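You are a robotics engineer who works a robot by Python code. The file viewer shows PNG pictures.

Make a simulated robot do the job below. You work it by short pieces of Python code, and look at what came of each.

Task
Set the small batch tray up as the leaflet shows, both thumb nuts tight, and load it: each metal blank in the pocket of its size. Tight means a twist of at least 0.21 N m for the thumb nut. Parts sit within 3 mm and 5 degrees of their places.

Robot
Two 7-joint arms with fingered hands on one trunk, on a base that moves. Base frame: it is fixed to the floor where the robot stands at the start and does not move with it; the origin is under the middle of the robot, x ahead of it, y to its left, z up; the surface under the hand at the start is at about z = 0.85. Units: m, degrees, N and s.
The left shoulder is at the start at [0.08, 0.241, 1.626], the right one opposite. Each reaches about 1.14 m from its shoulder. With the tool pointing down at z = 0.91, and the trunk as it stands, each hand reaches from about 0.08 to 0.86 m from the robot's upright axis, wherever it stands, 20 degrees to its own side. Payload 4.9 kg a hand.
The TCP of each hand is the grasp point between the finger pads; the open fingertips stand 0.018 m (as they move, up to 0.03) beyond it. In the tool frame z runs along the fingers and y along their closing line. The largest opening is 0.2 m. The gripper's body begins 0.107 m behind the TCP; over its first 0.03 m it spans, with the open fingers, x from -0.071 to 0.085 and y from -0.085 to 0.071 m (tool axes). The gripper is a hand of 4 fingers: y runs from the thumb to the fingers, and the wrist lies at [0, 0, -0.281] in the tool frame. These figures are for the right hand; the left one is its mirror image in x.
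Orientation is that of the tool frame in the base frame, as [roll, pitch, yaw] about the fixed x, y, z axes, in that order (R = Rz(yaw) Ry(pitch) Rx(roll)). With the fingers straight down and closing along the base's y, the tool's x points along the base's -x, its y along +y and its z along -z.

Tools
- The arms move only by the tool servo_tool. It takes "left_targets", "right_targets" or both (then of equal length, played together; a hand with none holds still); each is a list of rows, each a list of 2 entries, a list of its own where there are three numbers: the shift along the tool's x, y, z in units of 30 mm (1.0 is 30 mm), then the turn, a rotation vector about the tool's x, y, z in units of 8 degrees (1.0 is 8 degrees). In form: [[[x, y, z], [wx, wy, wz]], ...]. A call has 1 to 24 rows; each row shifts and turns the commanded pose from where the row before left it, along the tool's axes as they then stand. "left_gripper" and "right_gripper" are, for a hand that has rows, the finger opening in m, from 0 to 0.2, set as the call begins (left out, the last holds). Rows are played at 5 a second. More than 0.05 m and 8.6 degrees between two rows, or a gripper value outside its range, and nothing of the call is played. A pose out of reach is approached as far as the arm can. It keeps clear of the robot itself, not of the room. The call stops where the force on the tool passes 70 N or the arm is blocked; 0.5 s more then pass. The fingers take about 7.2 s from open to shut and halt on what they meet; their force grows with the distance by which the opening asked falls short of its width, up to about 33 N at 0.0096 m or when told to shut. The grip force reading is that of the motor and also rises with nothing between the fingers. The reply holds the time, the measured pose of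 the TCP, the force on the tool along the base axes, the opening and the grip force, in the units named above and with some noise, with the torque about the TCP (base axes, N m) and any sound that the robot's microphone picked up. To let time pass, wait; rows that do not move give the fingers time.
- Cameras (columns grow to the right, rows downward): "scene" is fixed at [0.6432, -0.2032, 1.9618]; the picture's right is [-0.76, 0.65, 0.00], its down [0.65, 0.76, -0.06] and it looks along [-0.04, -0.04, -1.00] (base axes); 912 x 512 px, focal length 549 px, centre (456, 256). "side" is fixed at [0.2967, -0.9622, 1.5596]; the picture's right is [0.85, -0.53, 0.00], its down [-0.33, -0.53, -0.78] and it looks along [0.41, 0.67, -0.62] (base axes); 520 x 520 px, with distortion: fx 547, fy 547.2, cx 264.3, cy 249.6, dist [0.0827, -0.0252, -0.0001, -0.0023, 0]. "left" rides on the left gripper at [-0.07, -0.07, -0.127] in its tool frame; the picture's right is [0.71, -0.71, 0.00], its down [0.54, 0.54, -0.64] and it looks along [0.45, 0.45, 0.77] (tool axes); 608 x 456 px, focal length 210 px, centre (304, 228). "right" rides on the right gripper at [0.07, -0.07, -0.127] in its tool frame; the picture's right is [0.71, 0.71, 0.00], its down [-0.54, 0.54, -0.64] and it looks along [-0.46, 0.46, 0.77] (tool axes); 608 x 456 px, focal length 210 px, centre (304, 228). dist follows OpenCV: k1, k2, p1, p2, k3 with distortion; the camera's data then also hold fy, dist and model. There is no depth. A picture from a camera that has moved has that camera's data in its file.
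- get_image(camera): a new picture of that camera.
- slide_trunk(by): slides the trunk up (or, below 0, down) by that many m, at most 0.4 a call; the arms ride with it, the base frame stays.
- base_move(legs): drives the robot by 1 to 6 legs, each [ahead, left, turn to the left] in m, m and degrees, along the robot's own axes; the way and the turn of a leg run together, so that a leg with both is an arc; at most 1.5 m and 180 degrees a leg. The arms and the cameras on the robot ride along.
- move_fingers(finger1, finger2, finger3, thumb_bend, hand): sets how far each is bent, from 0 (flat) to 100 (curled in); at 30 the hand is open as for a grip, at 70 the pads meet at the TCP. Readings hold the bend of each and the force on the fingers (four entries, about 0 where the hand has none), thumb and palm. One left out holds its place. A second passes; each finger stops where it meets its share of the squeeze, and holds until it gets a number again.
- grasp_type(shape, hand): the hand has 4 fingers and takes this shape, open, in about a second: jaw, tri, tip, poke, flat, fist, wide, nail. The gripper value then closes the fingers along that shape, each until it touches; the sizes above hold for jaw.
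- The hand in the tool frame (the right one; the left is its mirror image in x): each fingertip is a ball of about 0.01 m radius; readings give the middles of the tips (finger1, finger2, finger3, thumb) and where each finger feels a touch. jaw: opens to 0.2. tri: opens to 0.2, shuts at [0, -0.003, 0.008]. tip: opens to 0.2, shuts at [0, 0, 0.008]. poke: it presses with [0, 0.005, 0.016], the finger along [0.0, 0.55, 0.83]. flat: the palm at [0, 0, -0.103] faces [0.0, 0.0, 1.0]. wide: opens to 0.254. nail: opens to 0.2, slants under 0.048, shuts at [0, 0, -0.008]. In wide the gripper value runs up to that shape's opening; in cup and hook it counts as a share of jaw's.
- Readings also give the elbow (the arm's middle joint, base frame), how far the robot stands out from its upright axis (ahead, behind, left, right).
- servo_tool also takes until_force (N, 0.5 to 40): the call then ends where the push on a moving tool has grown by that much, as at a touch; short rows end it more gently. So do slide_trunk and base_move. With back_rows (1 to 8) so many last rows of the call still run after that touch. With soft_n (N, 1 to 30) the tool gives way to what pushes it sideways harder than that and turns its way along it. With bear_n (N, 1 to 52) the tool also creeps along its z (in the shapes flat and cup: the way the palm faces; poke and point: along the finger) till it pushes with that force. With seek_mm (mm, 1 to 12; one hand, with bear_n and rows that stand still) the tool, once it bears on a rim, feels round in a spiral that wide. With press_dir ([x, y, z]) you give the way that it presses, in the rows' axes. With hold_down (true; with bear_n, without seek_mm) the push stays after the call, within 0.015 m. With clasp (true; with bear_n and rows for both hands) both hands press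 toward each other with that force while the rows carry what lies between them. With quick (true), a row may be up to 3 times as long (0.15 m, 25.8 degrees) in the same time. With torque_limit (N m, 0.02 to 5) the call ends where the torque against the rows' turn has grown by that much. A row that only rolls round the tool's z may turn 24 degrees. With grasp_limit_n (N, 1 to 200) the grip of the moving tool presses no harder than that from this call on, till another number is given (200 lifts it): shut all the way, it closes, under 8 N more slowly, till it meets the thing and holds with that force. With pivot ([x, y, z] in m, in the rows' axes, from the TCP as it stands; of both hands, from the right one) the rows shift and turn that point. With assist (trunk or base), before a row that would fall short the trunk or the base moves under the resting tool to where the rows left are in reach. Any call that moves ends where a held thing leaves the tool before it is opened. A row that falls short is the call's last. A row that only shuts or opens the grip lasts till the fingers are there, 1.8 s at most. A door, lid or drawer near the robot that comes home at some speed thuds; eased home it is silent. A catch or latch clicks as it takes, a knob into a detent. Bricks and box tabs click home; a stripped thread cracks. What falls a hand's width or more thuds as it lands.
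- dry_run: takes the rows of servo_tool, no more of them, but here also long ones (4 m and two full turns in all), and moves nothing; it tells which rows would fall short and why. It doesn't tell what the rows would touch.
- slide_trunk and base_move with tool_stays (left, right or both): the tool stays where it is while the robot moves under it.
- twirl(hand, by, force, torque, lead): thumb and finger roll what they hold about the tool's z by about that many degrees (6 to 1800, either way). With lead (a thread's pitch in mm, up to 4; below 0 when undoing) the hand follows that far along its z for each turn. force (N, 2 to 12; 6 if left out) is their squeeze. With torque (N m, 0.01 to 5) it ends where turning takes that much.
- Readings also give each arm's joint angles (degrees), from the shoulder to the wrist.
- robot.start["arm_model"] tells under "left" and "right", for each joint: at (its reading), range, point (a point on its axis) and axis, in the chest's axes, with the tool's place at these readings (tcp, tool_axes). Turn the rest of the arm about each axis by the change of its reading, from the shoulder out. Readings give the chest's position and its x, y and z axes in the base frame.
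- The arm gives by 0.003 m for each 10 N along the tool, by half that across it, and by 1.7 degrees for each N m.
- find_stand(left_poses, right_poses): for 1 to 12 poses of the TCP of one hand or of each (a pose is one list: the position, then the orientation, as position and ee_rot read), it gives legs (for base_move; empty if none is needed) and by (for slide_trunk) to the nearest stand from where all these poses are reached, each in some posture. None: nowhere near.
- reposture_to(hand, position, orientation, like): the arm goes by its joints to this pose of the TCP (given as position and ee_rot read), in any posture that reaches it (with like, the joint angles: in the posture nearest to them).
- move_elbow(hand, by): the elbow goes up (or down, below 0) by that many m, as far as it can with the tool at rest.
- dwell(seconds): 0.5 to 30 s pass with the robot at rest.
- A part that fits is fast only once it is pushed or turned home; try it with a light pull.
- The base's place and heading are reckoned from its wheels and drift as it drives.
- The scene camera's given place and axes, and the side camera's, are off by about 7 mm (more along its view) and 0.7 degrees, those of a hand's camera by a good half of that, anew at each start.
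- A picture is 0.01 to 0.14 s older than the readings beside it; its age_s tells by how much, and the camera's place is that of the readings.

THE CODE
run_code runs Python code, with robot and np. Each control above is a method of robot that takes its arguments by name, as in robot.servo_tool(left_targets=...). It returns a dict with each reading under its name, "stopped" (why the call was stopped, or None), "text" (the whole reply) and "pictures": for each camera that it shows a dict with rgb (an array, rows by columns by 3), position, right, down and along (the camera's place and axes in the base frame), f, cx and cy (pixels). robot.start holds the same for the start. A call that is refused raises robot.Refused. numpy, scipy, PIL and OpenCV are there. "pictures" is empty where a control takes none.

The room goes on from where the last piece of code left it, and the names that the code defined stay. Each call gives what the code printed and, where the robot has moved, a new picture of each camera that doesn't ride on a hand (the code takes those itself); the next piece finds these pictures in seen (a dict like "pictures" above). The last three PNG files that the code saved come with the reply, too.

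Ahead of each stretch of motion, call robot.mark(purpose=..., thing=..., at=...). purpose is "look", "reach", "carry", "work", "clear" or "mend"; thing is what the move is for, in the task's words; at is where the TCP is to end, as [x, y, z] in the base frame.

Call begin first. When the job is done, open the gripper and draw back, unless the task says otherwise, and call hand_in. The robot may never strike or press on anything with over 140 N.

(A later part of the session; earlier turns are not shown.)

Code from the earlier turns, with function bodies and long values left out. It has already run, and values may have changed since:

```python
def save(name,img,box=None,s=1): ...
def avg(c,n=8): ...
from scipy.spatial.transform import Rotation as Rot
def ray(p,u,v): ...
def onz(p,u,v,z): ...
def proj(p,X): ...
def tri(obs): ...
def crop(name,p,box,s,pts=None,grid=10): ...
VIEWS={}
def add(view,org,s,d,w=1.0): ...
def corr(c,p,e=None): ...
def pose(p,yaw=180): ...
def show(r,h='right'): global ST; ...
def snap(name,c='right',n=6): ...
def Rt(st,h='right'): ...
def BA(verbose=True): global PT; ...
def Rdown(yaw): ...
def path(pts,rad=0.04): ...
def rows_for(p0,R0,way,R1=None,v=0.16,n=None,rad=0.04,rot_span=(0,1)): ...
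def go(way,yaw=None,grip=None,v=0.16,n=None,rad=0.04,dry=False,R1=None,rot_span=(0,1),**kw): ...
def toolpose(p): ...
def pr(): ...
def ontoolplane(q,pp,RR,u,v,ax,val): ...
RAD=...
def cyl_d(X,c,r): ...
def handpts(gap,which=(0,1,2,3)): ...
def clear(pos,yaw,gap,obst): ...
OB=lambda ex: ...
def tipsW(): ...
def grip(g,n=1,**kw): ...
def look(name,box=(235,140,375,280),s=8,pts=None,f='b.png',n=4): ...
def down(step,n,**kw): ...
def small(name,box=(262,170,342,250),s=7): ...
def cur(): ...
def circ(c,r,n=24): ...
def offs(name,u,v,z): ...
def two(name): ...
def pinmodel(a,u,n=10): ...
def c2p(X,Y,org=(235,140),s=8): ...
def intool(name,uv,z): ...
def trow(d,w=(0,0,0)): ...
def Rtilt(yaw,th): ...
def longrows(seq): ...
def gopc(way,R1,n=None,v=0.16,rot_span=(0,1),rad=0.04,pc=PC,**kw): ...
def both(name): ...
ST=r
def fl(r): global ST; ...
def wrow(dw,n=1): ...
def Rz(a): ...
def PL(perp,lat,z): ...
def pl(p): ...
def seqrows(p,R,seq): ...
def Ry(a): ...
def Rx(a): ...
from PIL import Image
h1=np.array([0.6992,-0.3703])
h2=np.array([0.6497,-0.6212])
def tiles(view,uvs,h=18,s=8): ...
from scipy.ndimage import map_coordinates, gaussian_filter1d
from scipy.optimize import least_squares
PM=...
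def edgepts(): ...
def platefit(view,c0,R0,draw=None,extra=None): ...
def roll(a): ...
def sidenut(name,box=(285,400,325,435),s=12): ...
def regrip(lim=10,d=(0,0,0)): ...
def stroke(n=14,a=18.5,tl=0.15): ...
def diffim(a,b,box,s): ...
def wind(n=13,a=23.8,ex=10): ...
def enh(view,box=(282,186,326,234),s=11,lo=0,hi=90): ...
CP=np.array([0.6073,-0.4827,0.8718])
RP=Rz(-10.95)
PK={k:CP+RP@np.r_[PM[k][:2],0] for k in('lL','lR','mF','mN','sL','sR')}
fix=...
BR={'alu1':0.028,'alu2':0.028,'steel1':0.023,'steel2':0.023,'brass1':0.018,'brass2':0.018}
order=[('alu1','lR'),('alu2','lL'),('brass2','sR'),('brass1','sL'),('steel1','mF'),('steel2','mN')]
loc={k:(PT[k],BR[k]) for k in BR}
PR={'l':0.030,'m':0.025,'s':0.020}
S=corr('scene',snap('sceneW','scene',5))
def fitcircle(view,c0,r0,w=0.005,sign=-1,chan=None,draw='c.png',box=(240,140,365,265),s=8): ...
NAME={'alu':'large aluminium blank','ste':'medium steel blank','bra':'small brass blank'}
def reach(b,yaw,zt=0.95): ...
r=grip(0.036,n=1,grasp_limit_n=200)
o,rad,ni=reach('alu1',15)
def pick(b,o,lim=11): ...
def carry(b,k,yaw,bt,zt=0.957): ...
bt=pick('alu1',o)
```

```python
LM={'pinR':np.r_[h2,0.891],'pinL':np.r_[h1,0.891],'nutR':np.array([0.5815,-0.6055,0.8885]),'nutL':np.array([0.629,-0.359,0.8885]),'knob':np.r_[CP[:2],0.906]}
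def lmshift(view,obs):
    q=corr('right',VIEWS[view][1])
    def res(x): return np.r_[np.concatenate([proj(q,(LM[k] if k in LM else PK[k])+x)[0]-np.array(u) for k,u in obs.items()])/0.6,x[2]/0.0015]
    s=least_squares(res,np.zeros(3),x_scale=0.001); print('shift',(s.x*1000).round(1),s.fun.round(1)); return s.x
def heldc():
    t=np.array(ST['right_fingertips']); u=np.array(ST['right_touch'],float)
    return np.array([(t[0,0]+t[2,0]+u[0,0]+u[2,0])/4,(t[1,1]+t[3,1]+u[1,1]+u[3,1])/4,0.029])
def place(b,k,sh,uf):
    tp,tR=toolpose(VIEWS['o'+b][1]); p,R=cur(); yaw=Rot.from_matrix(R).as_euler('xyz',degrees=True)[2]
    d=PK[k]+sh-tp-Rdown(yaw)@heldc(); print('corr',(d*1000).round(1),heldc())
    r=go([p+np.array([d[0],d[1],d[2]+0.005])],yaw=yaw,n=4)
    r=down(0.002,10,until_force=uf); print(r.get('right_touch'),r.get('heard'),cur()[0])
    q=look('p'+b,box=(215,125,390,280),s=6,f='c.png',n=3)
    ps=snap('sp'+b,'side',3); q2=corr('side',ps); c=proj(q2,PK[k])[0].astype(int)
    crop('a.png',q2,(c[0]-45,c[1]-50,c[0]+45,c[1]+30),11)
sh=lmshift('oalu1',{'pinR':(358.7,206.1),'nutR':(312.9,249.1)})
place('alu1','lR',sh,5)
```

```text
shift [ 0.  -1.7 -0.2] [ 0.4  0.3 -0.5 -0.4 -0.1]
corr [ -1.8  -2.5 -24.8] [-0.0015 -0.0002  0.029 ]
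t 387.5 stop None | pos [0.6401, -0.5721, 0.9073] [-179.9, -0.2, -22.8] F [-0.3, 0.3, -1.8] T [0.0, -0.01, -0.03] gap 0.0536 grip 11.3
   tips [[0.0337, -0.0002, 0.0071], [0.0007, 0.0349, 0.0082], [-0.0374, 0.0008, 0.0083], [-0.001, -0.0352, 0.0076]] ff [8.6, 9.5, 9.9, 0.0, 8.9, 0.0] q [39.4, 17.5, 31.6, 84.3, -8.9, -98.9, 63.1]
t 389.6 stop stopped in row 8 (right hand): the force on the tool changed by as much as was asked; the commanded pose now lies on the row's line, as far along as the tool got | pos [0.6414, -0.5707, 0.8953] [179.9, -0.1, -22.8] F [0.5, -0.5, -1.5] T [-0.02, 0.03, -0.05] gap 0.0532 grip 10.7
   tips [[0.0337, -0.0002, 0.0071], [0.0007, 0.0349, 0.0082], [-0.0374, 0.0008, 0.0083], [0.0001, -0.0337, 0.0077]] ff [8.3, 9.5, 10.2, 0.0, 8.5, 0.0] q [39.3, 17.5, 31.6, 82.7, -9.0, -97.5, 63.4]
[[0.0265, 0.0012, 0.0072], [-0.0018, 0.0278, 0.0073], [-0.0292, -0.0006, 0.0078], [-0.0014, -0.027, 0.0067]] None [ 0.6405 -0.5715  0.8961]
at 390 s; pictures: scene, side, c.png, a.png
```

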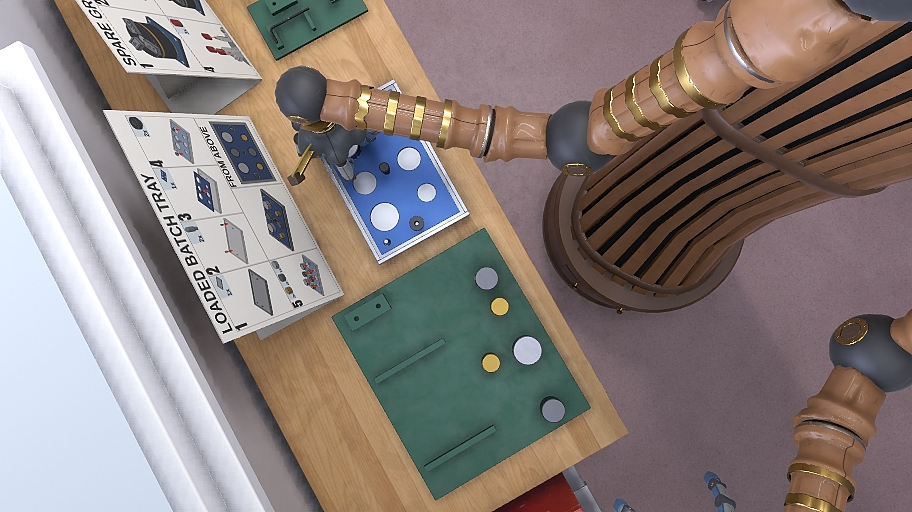

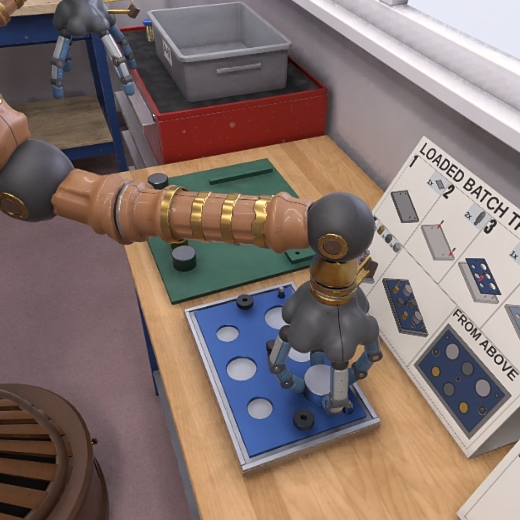

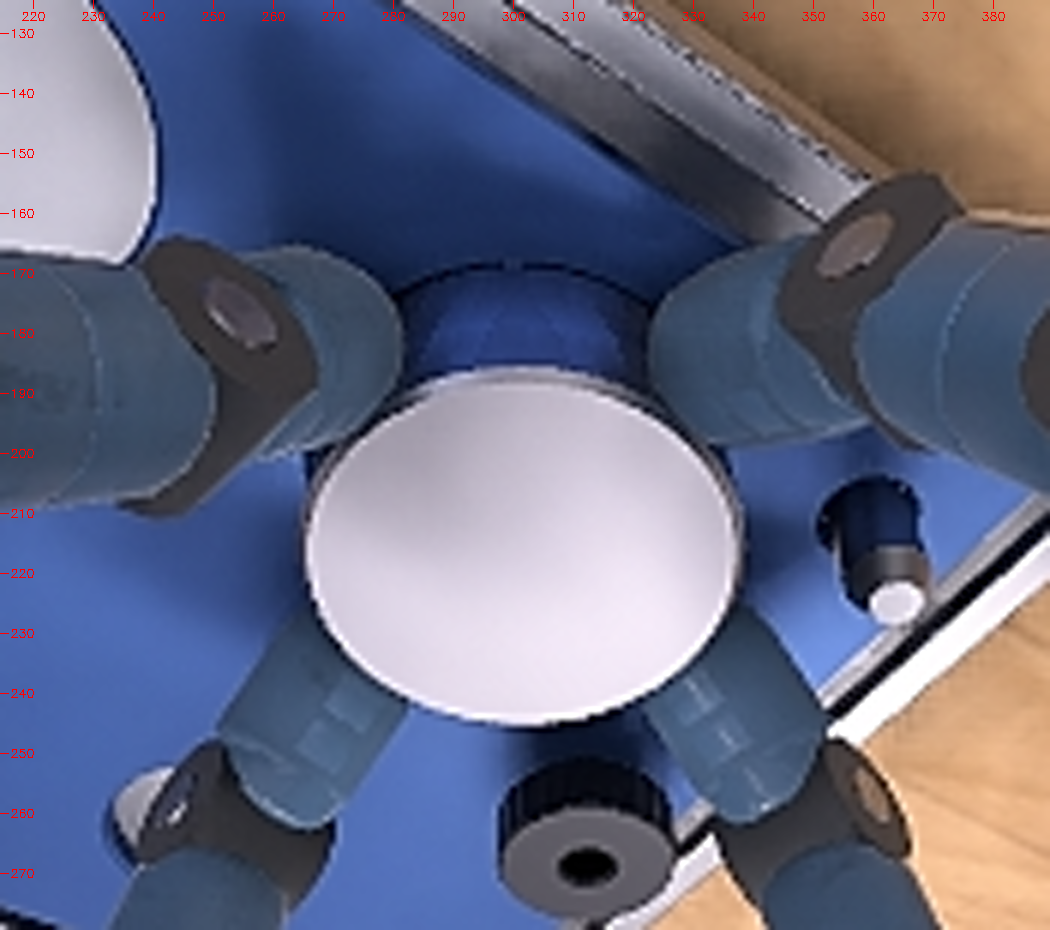

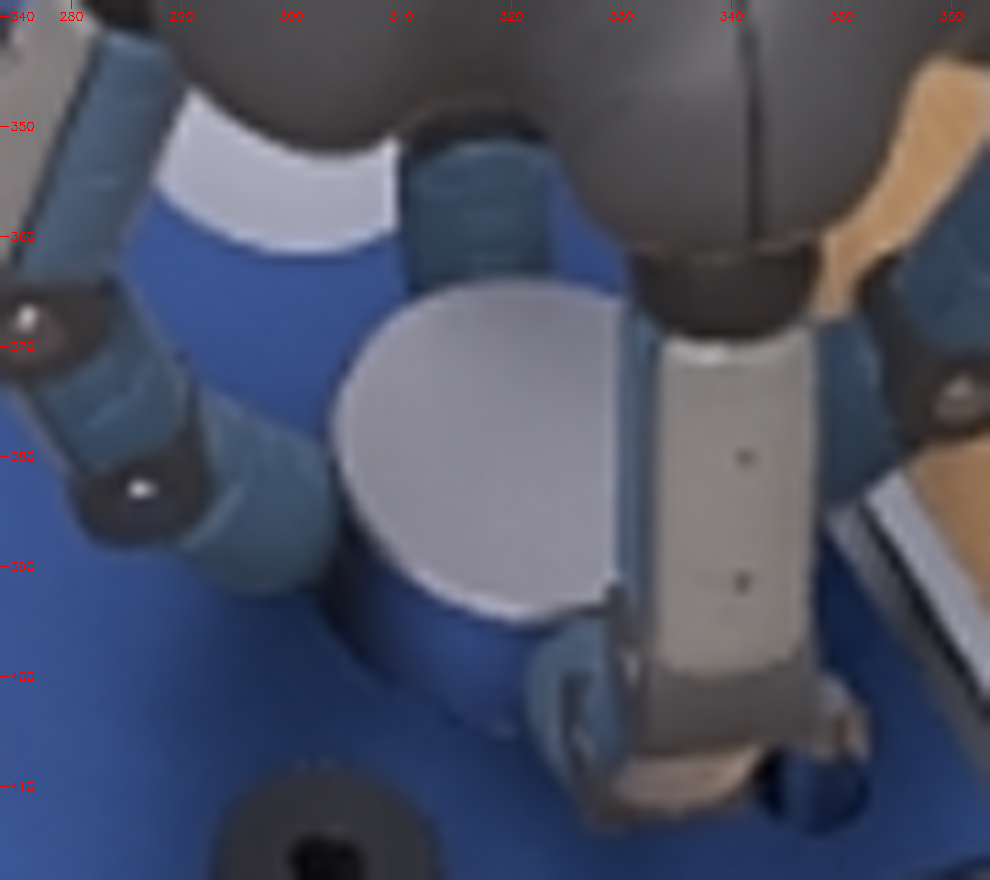

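```python
def release(b):
    p,R=cur(); robot.mark(purpose='clear',thing=NAME[b[:3]],at=[float(p[0]),float(p[1]),0.95])
    r=grip(2*BR[b]+0.009,n=1,grasp_limit_n=200); print(r.get('heard'))
release('alu1'); o,rad,ni=reach('alu2',20,zt=0.955)
ps=snap('sideX1','side',4); crop('a.png',corr('side',ps),(200,275,390,450),6)
```

```text
t 391.0 stop None | pos [0.6401, -0.5716, 0.8958] [-180.0, -0.1, -22.8] F [0.5, 0.1, -0.3] T [0.02, 0.03, -0.04] gap 0.0653 grip 0.1
   tips [[0.0422, 0.0, 0.0081], [-0.0006, 0.0416, 0.0078], [-0.0419, 0.0004, 0.0082], [0.0002, -0.0423, 0.0077]] ff [0.1, 0.0, 0.0, 0.0, 0.0, 0.1] q [39.4, 17.4, 31.7, 82.8, -8.9, -97.4, 63.3]
None
t 396.8 stop None | pos [0.624, -0.0307, 0.924] [-180.0, 0.4, 19.9] F [0.1, -0.2, -0.2] T [0.01, 0.0, -0.01] gap 0.0707 grip 0.0
   tips [[0.0453, 0.0001, 0.0077], [0.0002, 0.0451, 0.0078], [-0.044, 0.0001, 0.0081], [-0.0003, -0.0448, 0.0081]] ff [0.0, 0.0, 0.1, 0.1, 0.1, 0.1] q [-0.1, -0.9, 1.0, 106.9, 0.1, -106.2, 90.7]
halu2 inliers 90 r 26.7 centre [ 0.6239 -0.0292  0.89  ] off [ -1.7   2.6 -34.3]
at 397 s; pictures: scene, side, c.png, a.png
```

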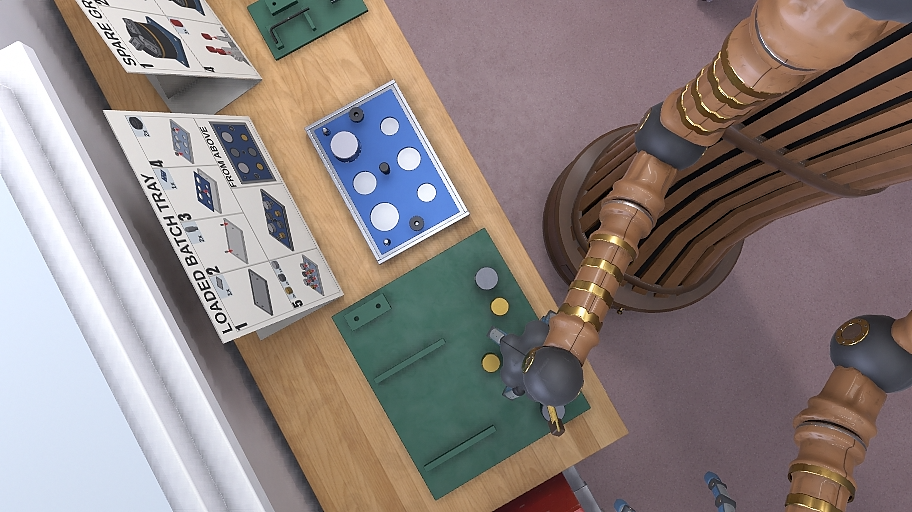

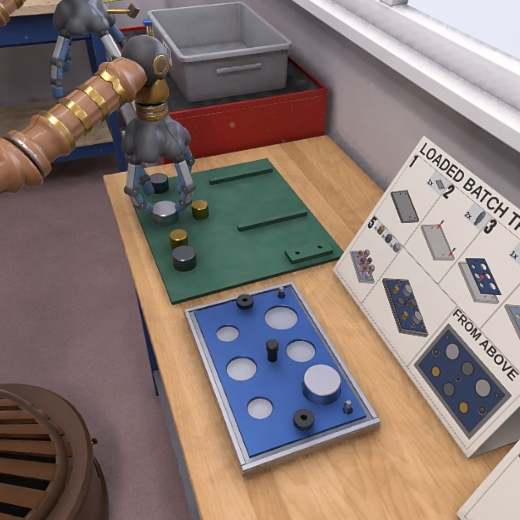

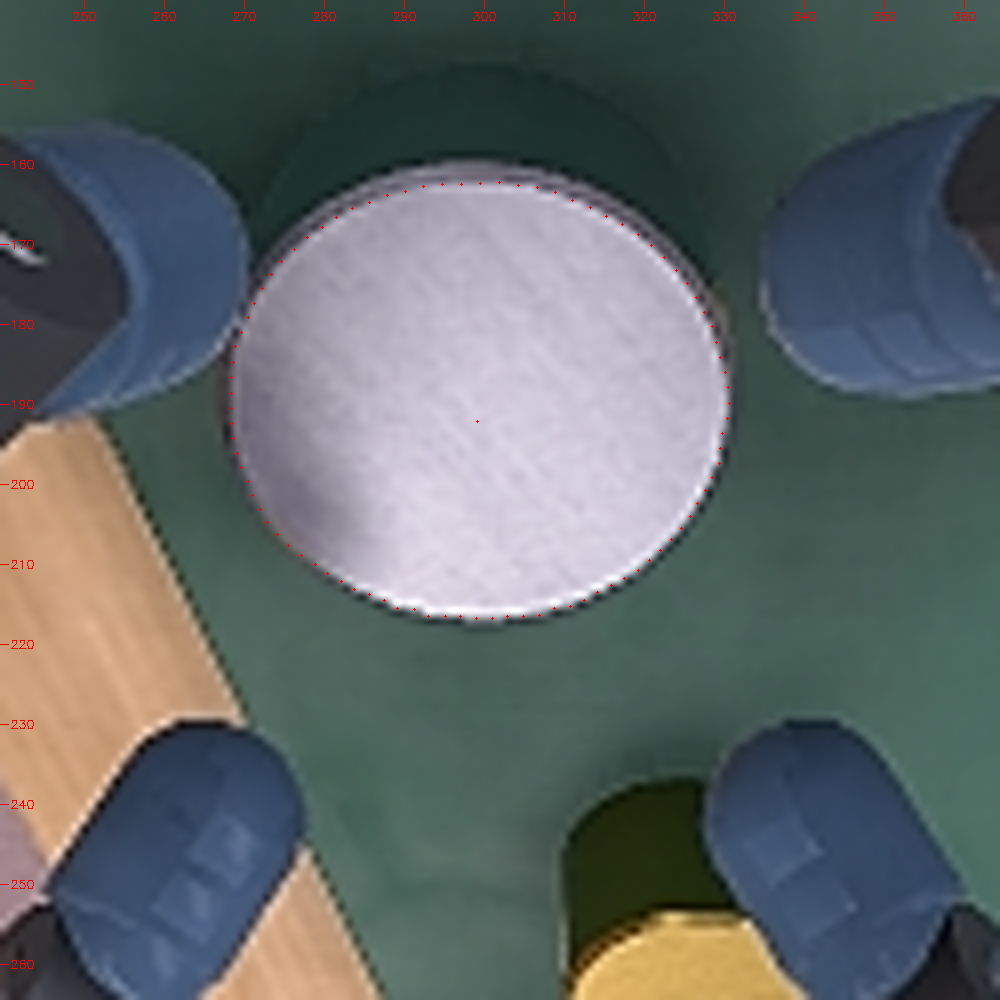

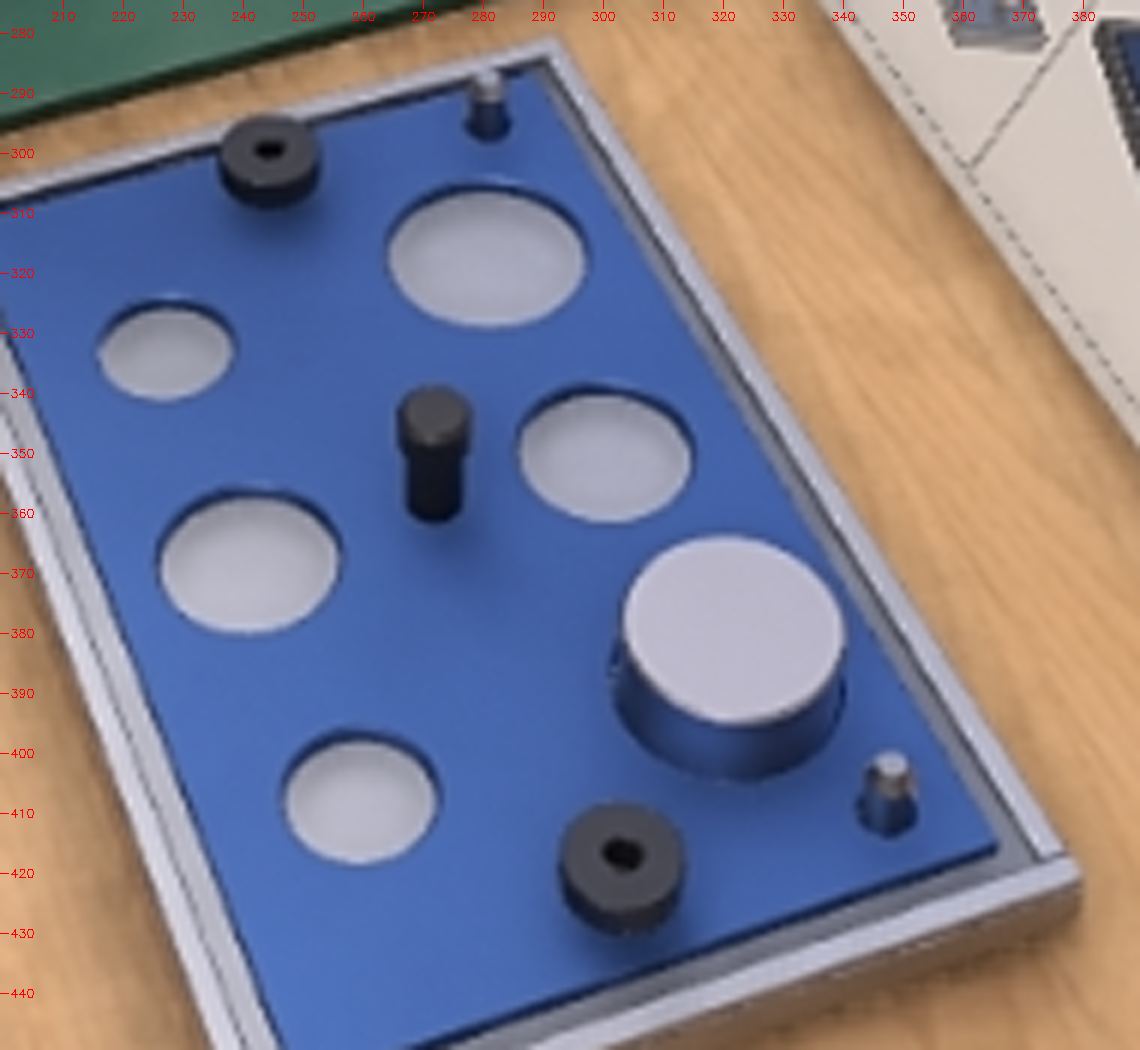

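```python
def carry(b,k,yaw,zt=0.957):
    bt=heldc(); bt[2]=-0.001
    p,R=cur(); t=PK[k][:2]-(Rdown(yaw)@bt)[:2]
    robot.mark(purpose='carry',thing=NAME[b[:3]],at=[float(t[0]),float(t[1]),0.895])
    r=go([np.r_[p[:2],zt],np.r_[t,zt],np.r_[t,0.928]],yaw=yaw,rad=0.02,v=0.16,rot_span=(0.15,0.85)); print(r.get('right_touch'),r.get('heard'))
    pv=snap('o'+b,n=3); q=corr('right',pv); tp,tR=toolpose(pv)
    crop('c.png',q,(190,100,415,280),5,pts=proj(q,np.concatenate([circ(PK[j],PR[j[0]]+0.0008) for j in PK]+[list(LM.values())])))
    uv=proj(q,np.array(list(LM.values()))); ok=[(n,u) for n,u in zip(LM,uv) if 12<u[0]<596 and 12<u[1]<400]
    print([(n,u.round(1).tolist()) for n,u in ok])
    Image.fromarray(tiles('o'+b,[u for n,u in ok],14,10)).save('b.png')
    try:
        ob,_,_=fitcircle('o'+b,tp+tR@bt,BR[b]-0.0013,w=0.003,draw=None); print('in tool',(bt*1000).round(1),(tR.T@ob*1000).round(1))
    except Exception as e: print('fit',e)
bt=pick('alu2',o); carry('alu2','lL',0)
```

```text
t 398.1 stop None | pos [0.6225, -0.0261, 0.8882] [180.0, -0.1, 19.9] F [-0.3, -0.5, 0.9] T [0.0, -0.03, 0.0] gap 0.0707 grip 0.2
   tips [[0.0453, 0.0001, 0.0077], [0.0002, 0.0451, 0.0078], [-0.044, 0.0001, 0.0081], [-0.0003, -0.0448, 0.0081]] ff [0.0, 0.1, 0.0, 0.1, 0.0, 0.0] q [-0.5, -1.9, 0.6, 103.0, -0.1, -100.7, 91.3]
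t 399.5 stop None | pos [0.6227, -0.0259, 0.8877] [180.0, -0.1, 20.0] F [-0.2, 0.7, -0.1] T [-0.02, -0.03, 0.05] gap 0.0524 grip 10.7
   tips [[0.0351, 0.0, 0.0083], [-0.0003, 0.034, 0.008], [-0.0349, -0.0004, 0.0076], [0.0008, -0.0355, 0.0071]] ff [9.4, 9.2, 9.6, 0.1, 8.7, 0.0] q [-0.5, -1.9, 0.6, 102.9, -0.1, -100.6, 91.3]
[[0.0274, 0.0001, 0.0074], [-0.0002, 0.027, 0.0082], [-0.0268, -0.0007, 0.0076], [0.0016, -0.0281, 0.0062]]
galu2 inliers 90 r 26.7 centre [ 0.6239 -0.0276  0.89  ] off [ 0.2 -0.3  2.3]
t 404.6 stop None | pos [0.6701, -0.4167, 0.9281] [-179.9, -0.1, 0.2] F [-0.3, -1.0, -1.8] T [-0.01, 0.02, 0.0] gap 0.0526 grip 10.8
   tips [[0.0345, -0.0011, 0.0091], [-0.0003, 0.034, 0.008], [-0.0353, -0.0005, 0.0072], [-0.0007, -0.0364, 0.0069]] ff [9.3, 8.4, 10.0, 0.1, 9.7, 0.0] q [25.9, 8.5, 25.1, 97.4, -3.5, -104.9, 59.6]
[[0.0277, 0.0002, 0.0089], [-0.0012, 0.0266, 0.008], [-0.0272, -0.0023, 0.0081], [0.0013, -0.0294, 0.0066]] None
[('pinR', [397.6, 294.7]), ('pinL', [286.3, 126.9]), ('nutR', [349.9, 307.2]), ('nutL', [221.1, 178.1]), ('knob', [304.5, 271.5])]
oalu2 inliers 85 r 26.9 centre [ 0.6689 -0.4162  0.9297] off [-0.8 -0.2  1. ]
in tool [ 0.2 -0.6 -1. ] [-0.8  0.2 -1. ]
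at 405 s; pictures: scene, side, c.png, b.png
```

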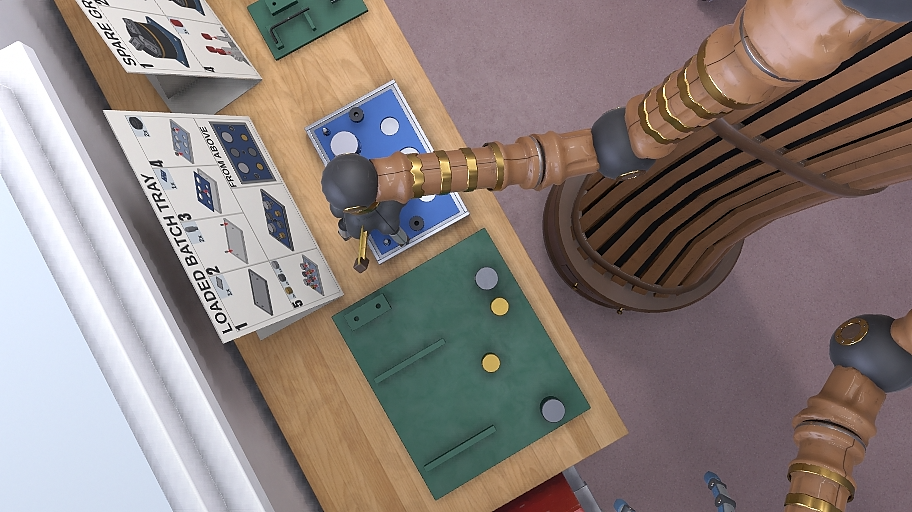

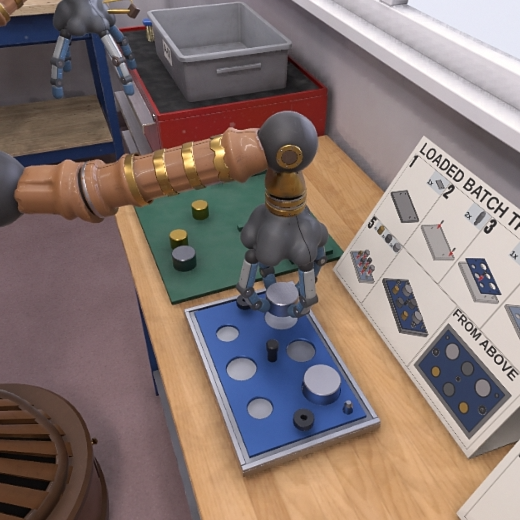

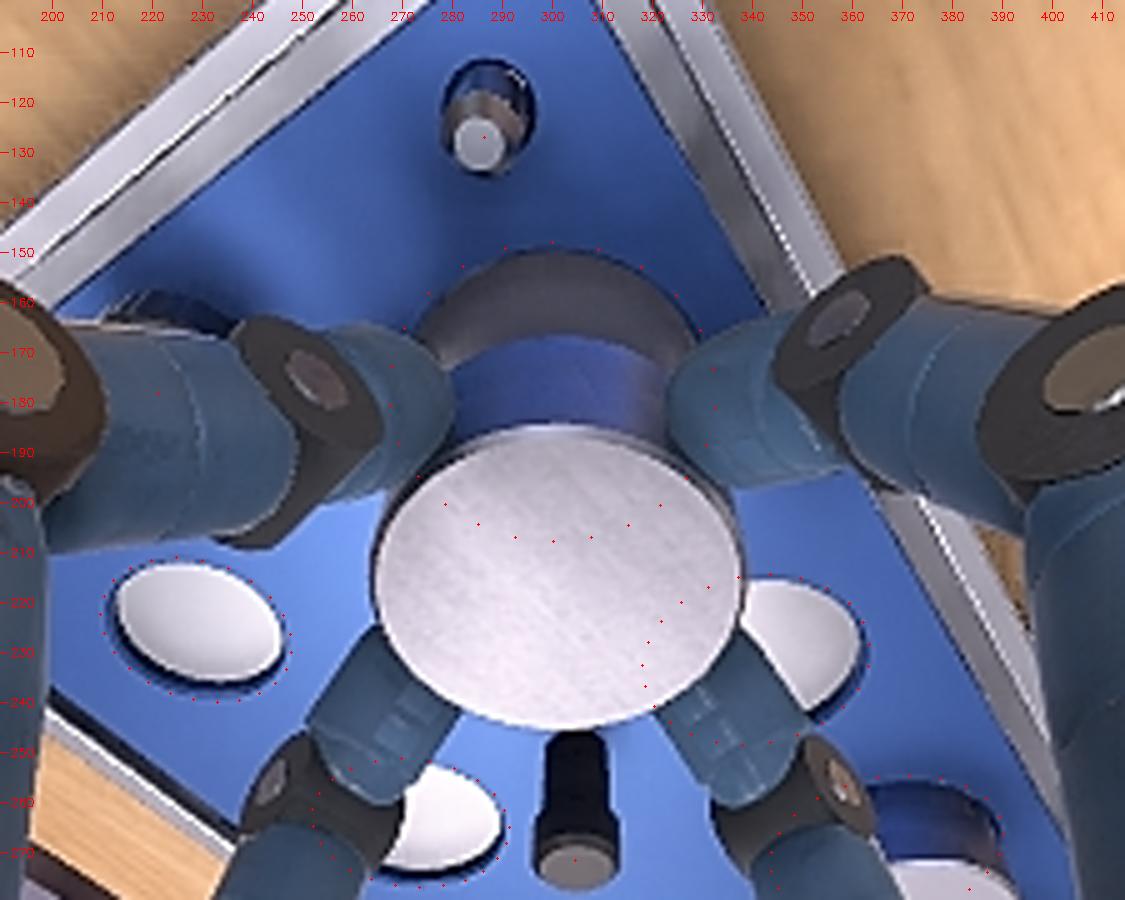

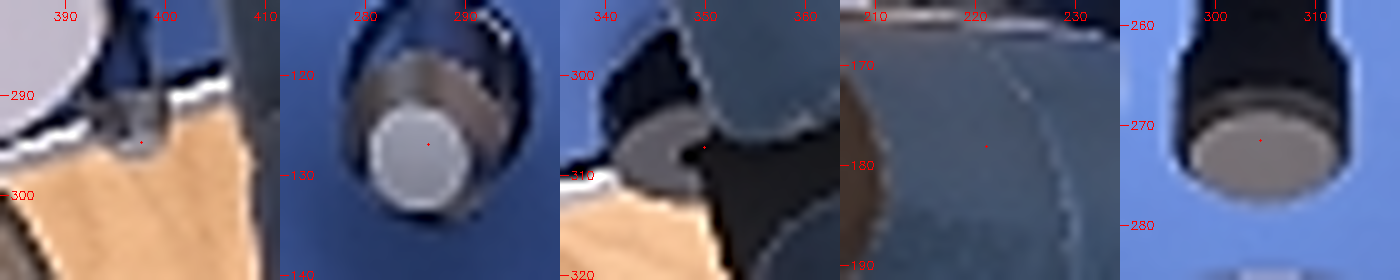

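```python
sh=lmshift('oalu2',{'pinL':(285.3,128.2),'knob':(304.8,273.2)}); sh[2]=0
place('alu2','lL',sh*0.7,5)
```

```text
shift [-0.7 -0.2  1.4] [ 0.7  0.2 -1.  -0.5  0.9]
corr [ -1.2   0.7 -27.9] [-0.0001 -0.0013  0.029 ]
t 405.7 stop None | pos [0.6673, -0.4142, 0.9052] [-179.9, -0.1, 0.2] F [0.1, 0.3, -1.8] T [0.01, -0.01, 0.0] gap 0.0524 grip 11.6
   tips [[0.0345, -0.0011, 0.0091], [-0.0005, 0.0332, 0.008], [-0.0353, -0.0005, 0.0072], [0.0001, -0.036, 0.0088]] ff [9.6, 8.0, 9.6, 0.0, 10.2, 0.1] q [25.8, 7.8, 25.1, 94.9, -3.2, -101.7, 60.0]
t 407.7 stop stopped in row 7 (right hand): the force on the tool changed by as much as was asked; the commanded pose now lies on the row's line, as far along as the tool got | pos [0.6696, -0.4142, 0.8934] [-179.8, -0.2, 0.2] F [1.6, 0.4, -1.4] T [-0.01, -0.02, 0.01] gap 0.0532 grip 10.7
   tips [[0.0345, -0.0011, 0.0091], [-0.0005, 0.0332, 0.008], [-0.0345, -0.002, 0.008], [0.0001, -0.036, 0.0088]] ff [9.5, 7.9, 10.0, 0.1, 10.9, 0.0] q [25.8, 7.7, 25.2, 93.5, -3.0, -100.2, 59.9]
[[0.0281, -0.0011, 0.0087], [-0.0005, 0.026, 0.0082], [-0.0279, -0.0023, 0.0079], [0.0, -0.0293, 0.0086]] None [ 0.6692 -0.4148  0.8938]
at 408 s; pictures: scene, side, c.png, a.png
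```

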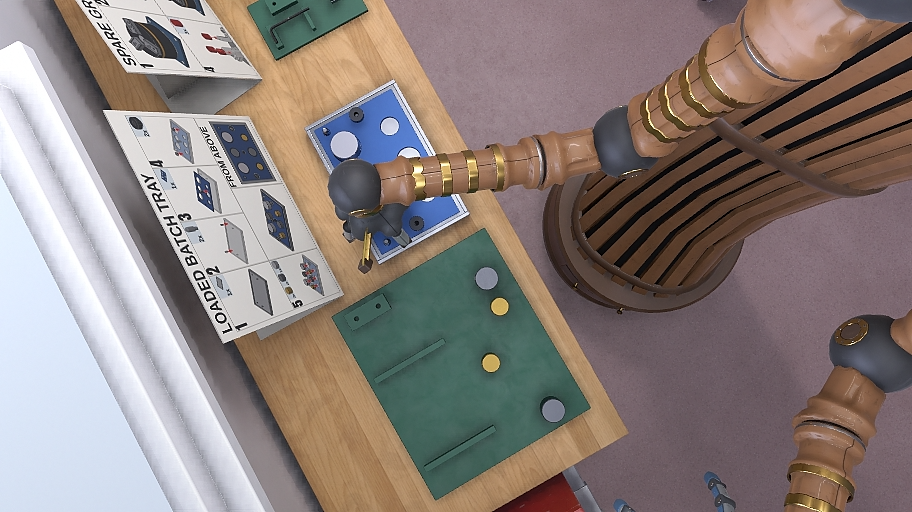

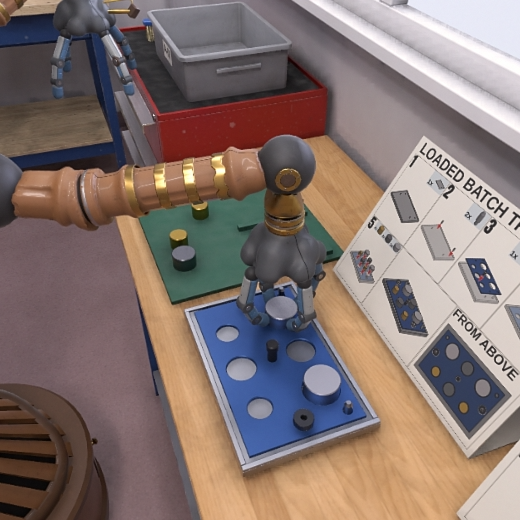

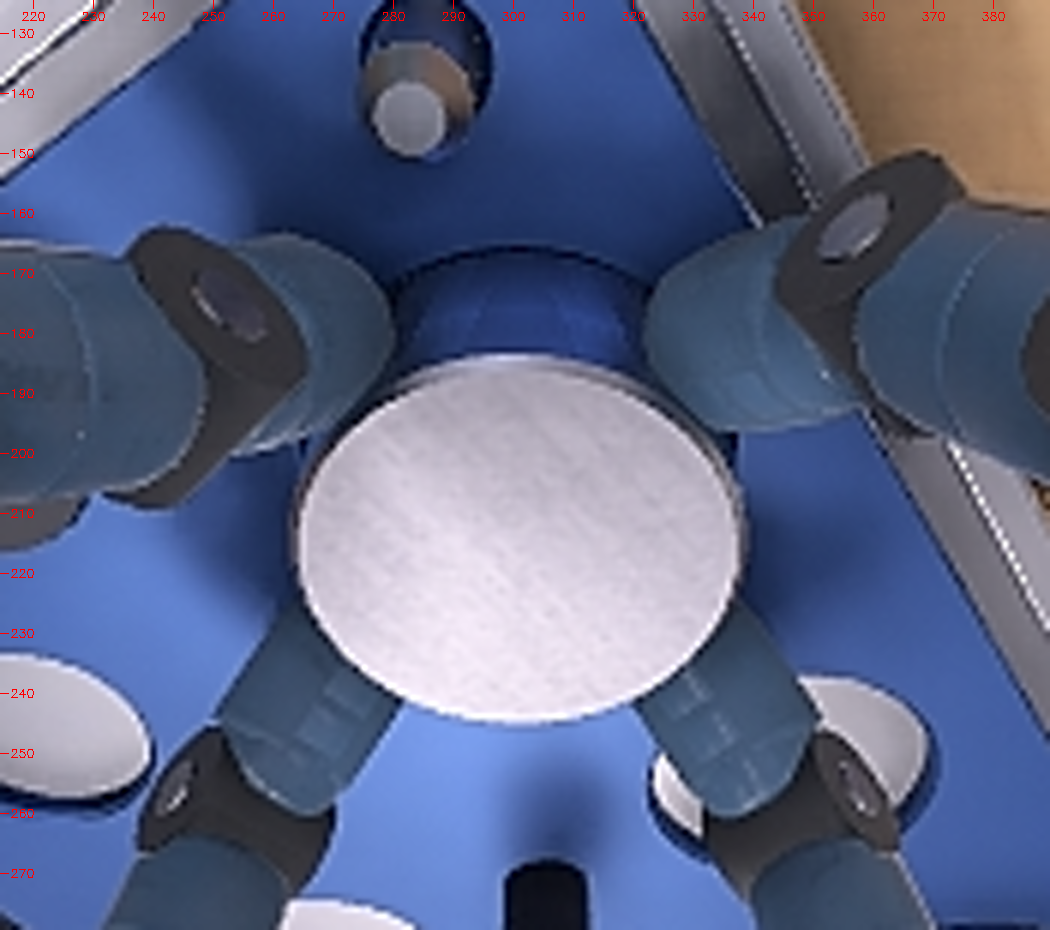

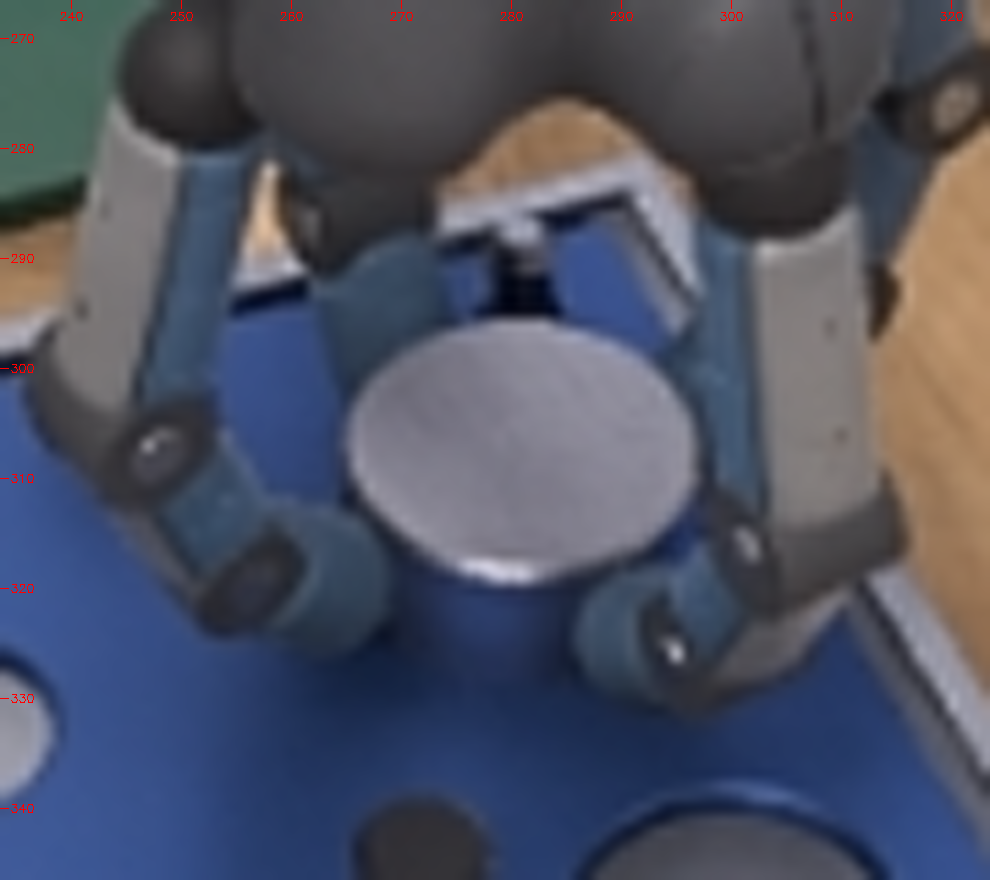

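```python
release('alu2'); o,rad,ni=reach('brass2',2,zt=0.95)
```

```text
t 409.0 stop None | pos [0.6668, -0.415, 0.893] [-179.9, -0.2, 0.2] F [0.1, -0.1, -0.2] T [0.03, 0.01, 0.01] gap 0.0637 grip 0.1
   tips [[0.0424, -0.0003, 0.0081], [-0.0002, 0.0428, 0.0081], [-0.0418, -0.0007, 0.0078], [-0.0003, -0.0423, 0.0077]] ff [0.0, 0.0, 0.0, 0.0, 0.1, 0.1] q [25.8, 7.7, 25.2, 93.5, -3.1, -100.2, 60.0]
None
t 412.8 stop None | pos [0.6939, -0.0559, 0.9233] [179.7, 0.3, 1.9] F [-0.5, -0.2, 0.0] T [-0.01, -0.04, 0.03] gap 0.0502 grip 0.1
   tips [[0.0336, 0.0009, 0.0075], [-0.0001, 0.0353, 0.0082], [-0.0349, -0.0003, 0.0078], [-0.0002, -0.0343, 0.0081]] ff [0.0, 0.0, 0.0, 0.1, 0.0, 0.0] q [0.0, 6.5, 6.9, 98.4, -1.0, -105.0, 102.5]
hbrass2 inliers 90 r 16.7 centre [ 0.6936 -0.0565  0.89  ] off [ -0.9   0.9 -33.6]
at 413 s; pictures: scene, side, c.png
```

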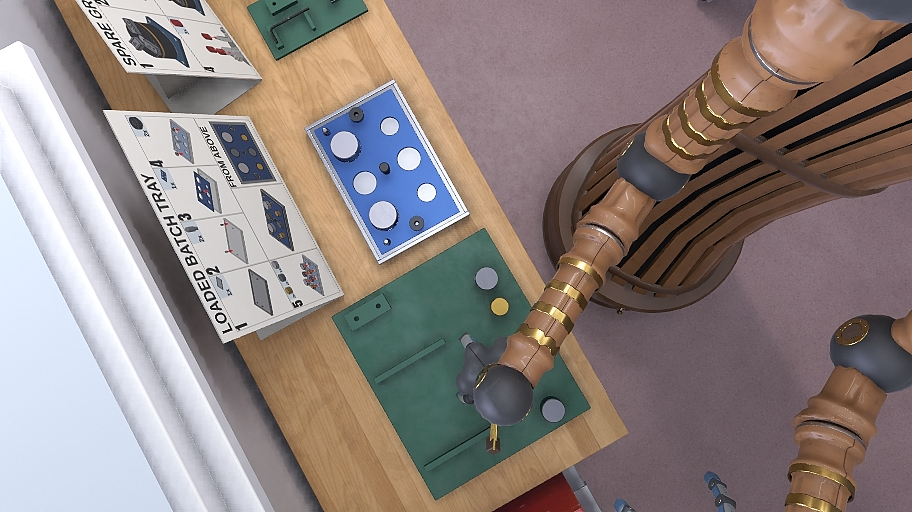

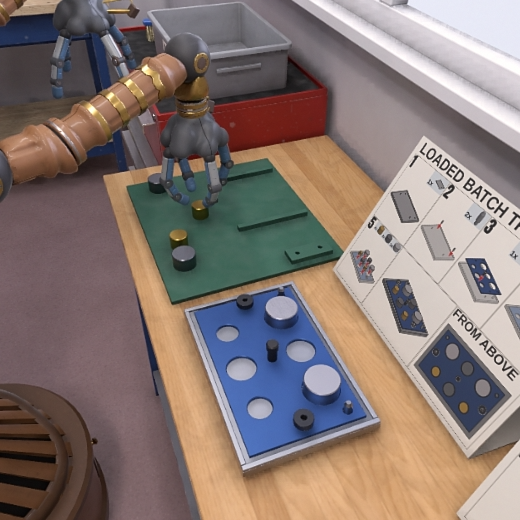

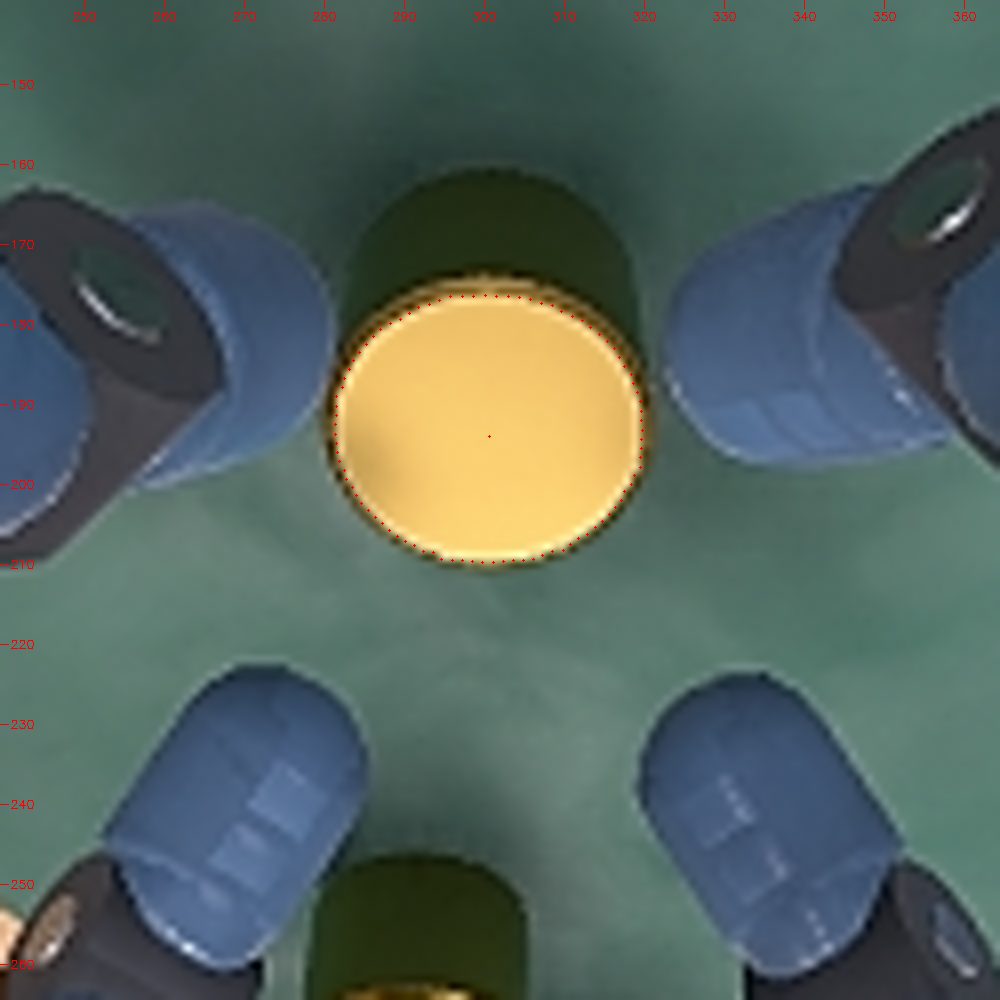

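```python
PR.update({'l':0.0293,'m':0.0243,'s':0.0193})
bt=pick('brass2',o); carry('brass2','sR',3)
```

```text
t 414.0 stop None | pos [0.6943, -0.0553, 0.8898] [-179.9, 0.0, 1.9] F [0.3, -0.6, 0.8] T [0.01, 0.01, -0.02] gap 0.0502 grip 0.0
   tips [[0.0336, 0.0009, 0.0075], [-0.0001, 0.0353, 0.0082], [-0.0349, -0.0003, 0.0078], [-0.0002, -0.0343, 0.0081]] ff [0.0, 0.1, 0.1, 0.1, 0.0, 0.0] q [0.0, 5.8, 7.0, 94.5, -0.6, -100.1, 102.5]
t 415.5 stop None | pos [0.6954, -0.0561, 0.8889] [-179.9, 0.0, 1.9] F [0.8, 0.7, 0.4] T [0.04, 0.02, -0.01] gap 0.0307 grip 8.0
   tips [[0.0241, -0.0001, 0.008], [0.0002, 0.0246, 0.0081], [-0.0255, -0.0002, 0.0082], [0.0002, -0.0254, 0.0087]] ff [6.8, 6.7, 7.2, 0.0, 7.2, 0.1] q [0.0, 5.8, 7.0, 94.4, -0.6, -100.0, 102.5]
[[0.0168, -0.0011, 0.0077], [0.0018, 0.0173, 0.0078], [-0.0181, 0.0009, 0.0081], [-0.0013, -0.0179, 0.008]]
gbrass2 inliers 90 r 16.7 centre [ 0.6947 -0.055   0.89  ] off [-0.5 -0.   1.5]
t 420.6 stop None | pos [0.5413, -0.5492, 0.9266] [179.9, 0.0, 3.1] F [-0.5, -0.2, -2.8] T [0.03, -0.02, -0.01] gap 0.0311 grip 10.8
   tips [[0.0241, 0.0005, 0.0077], [0.0002, 0.0246, 0.0081], [-0.0255, 0.0013, 0.009], [0.0002, -0.0254, 0.0087]] ff [9.8, 9.9, 10.4, 0.0, 9.0, 0.0] q [33.8, 6.0, 38.4, 100.7, -3.9, -105.2, 35.3]
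[[0.0166, 0.0, 0.0075], [0.0001, 0.0171, 0.0077], [-0.0189, 0.001, 0.0081], [-0.0014, -0.0179, 0.0069]] None
[('pinR', [462.5, 171.8]), ('nutR', [376.8, 204.7]), ('knob', [313.5, 50.4])]
obrass2 inliers 79 r 16.7 centre [ 0.5383 -0.5501  0.9276] off [-0.9 -0.8  1. ]
in tool [-0.7 -0.3 -1. ] [-1.   0.8 -1. ]
at 421 s; pictures: scene, side, c.png, b.png
```

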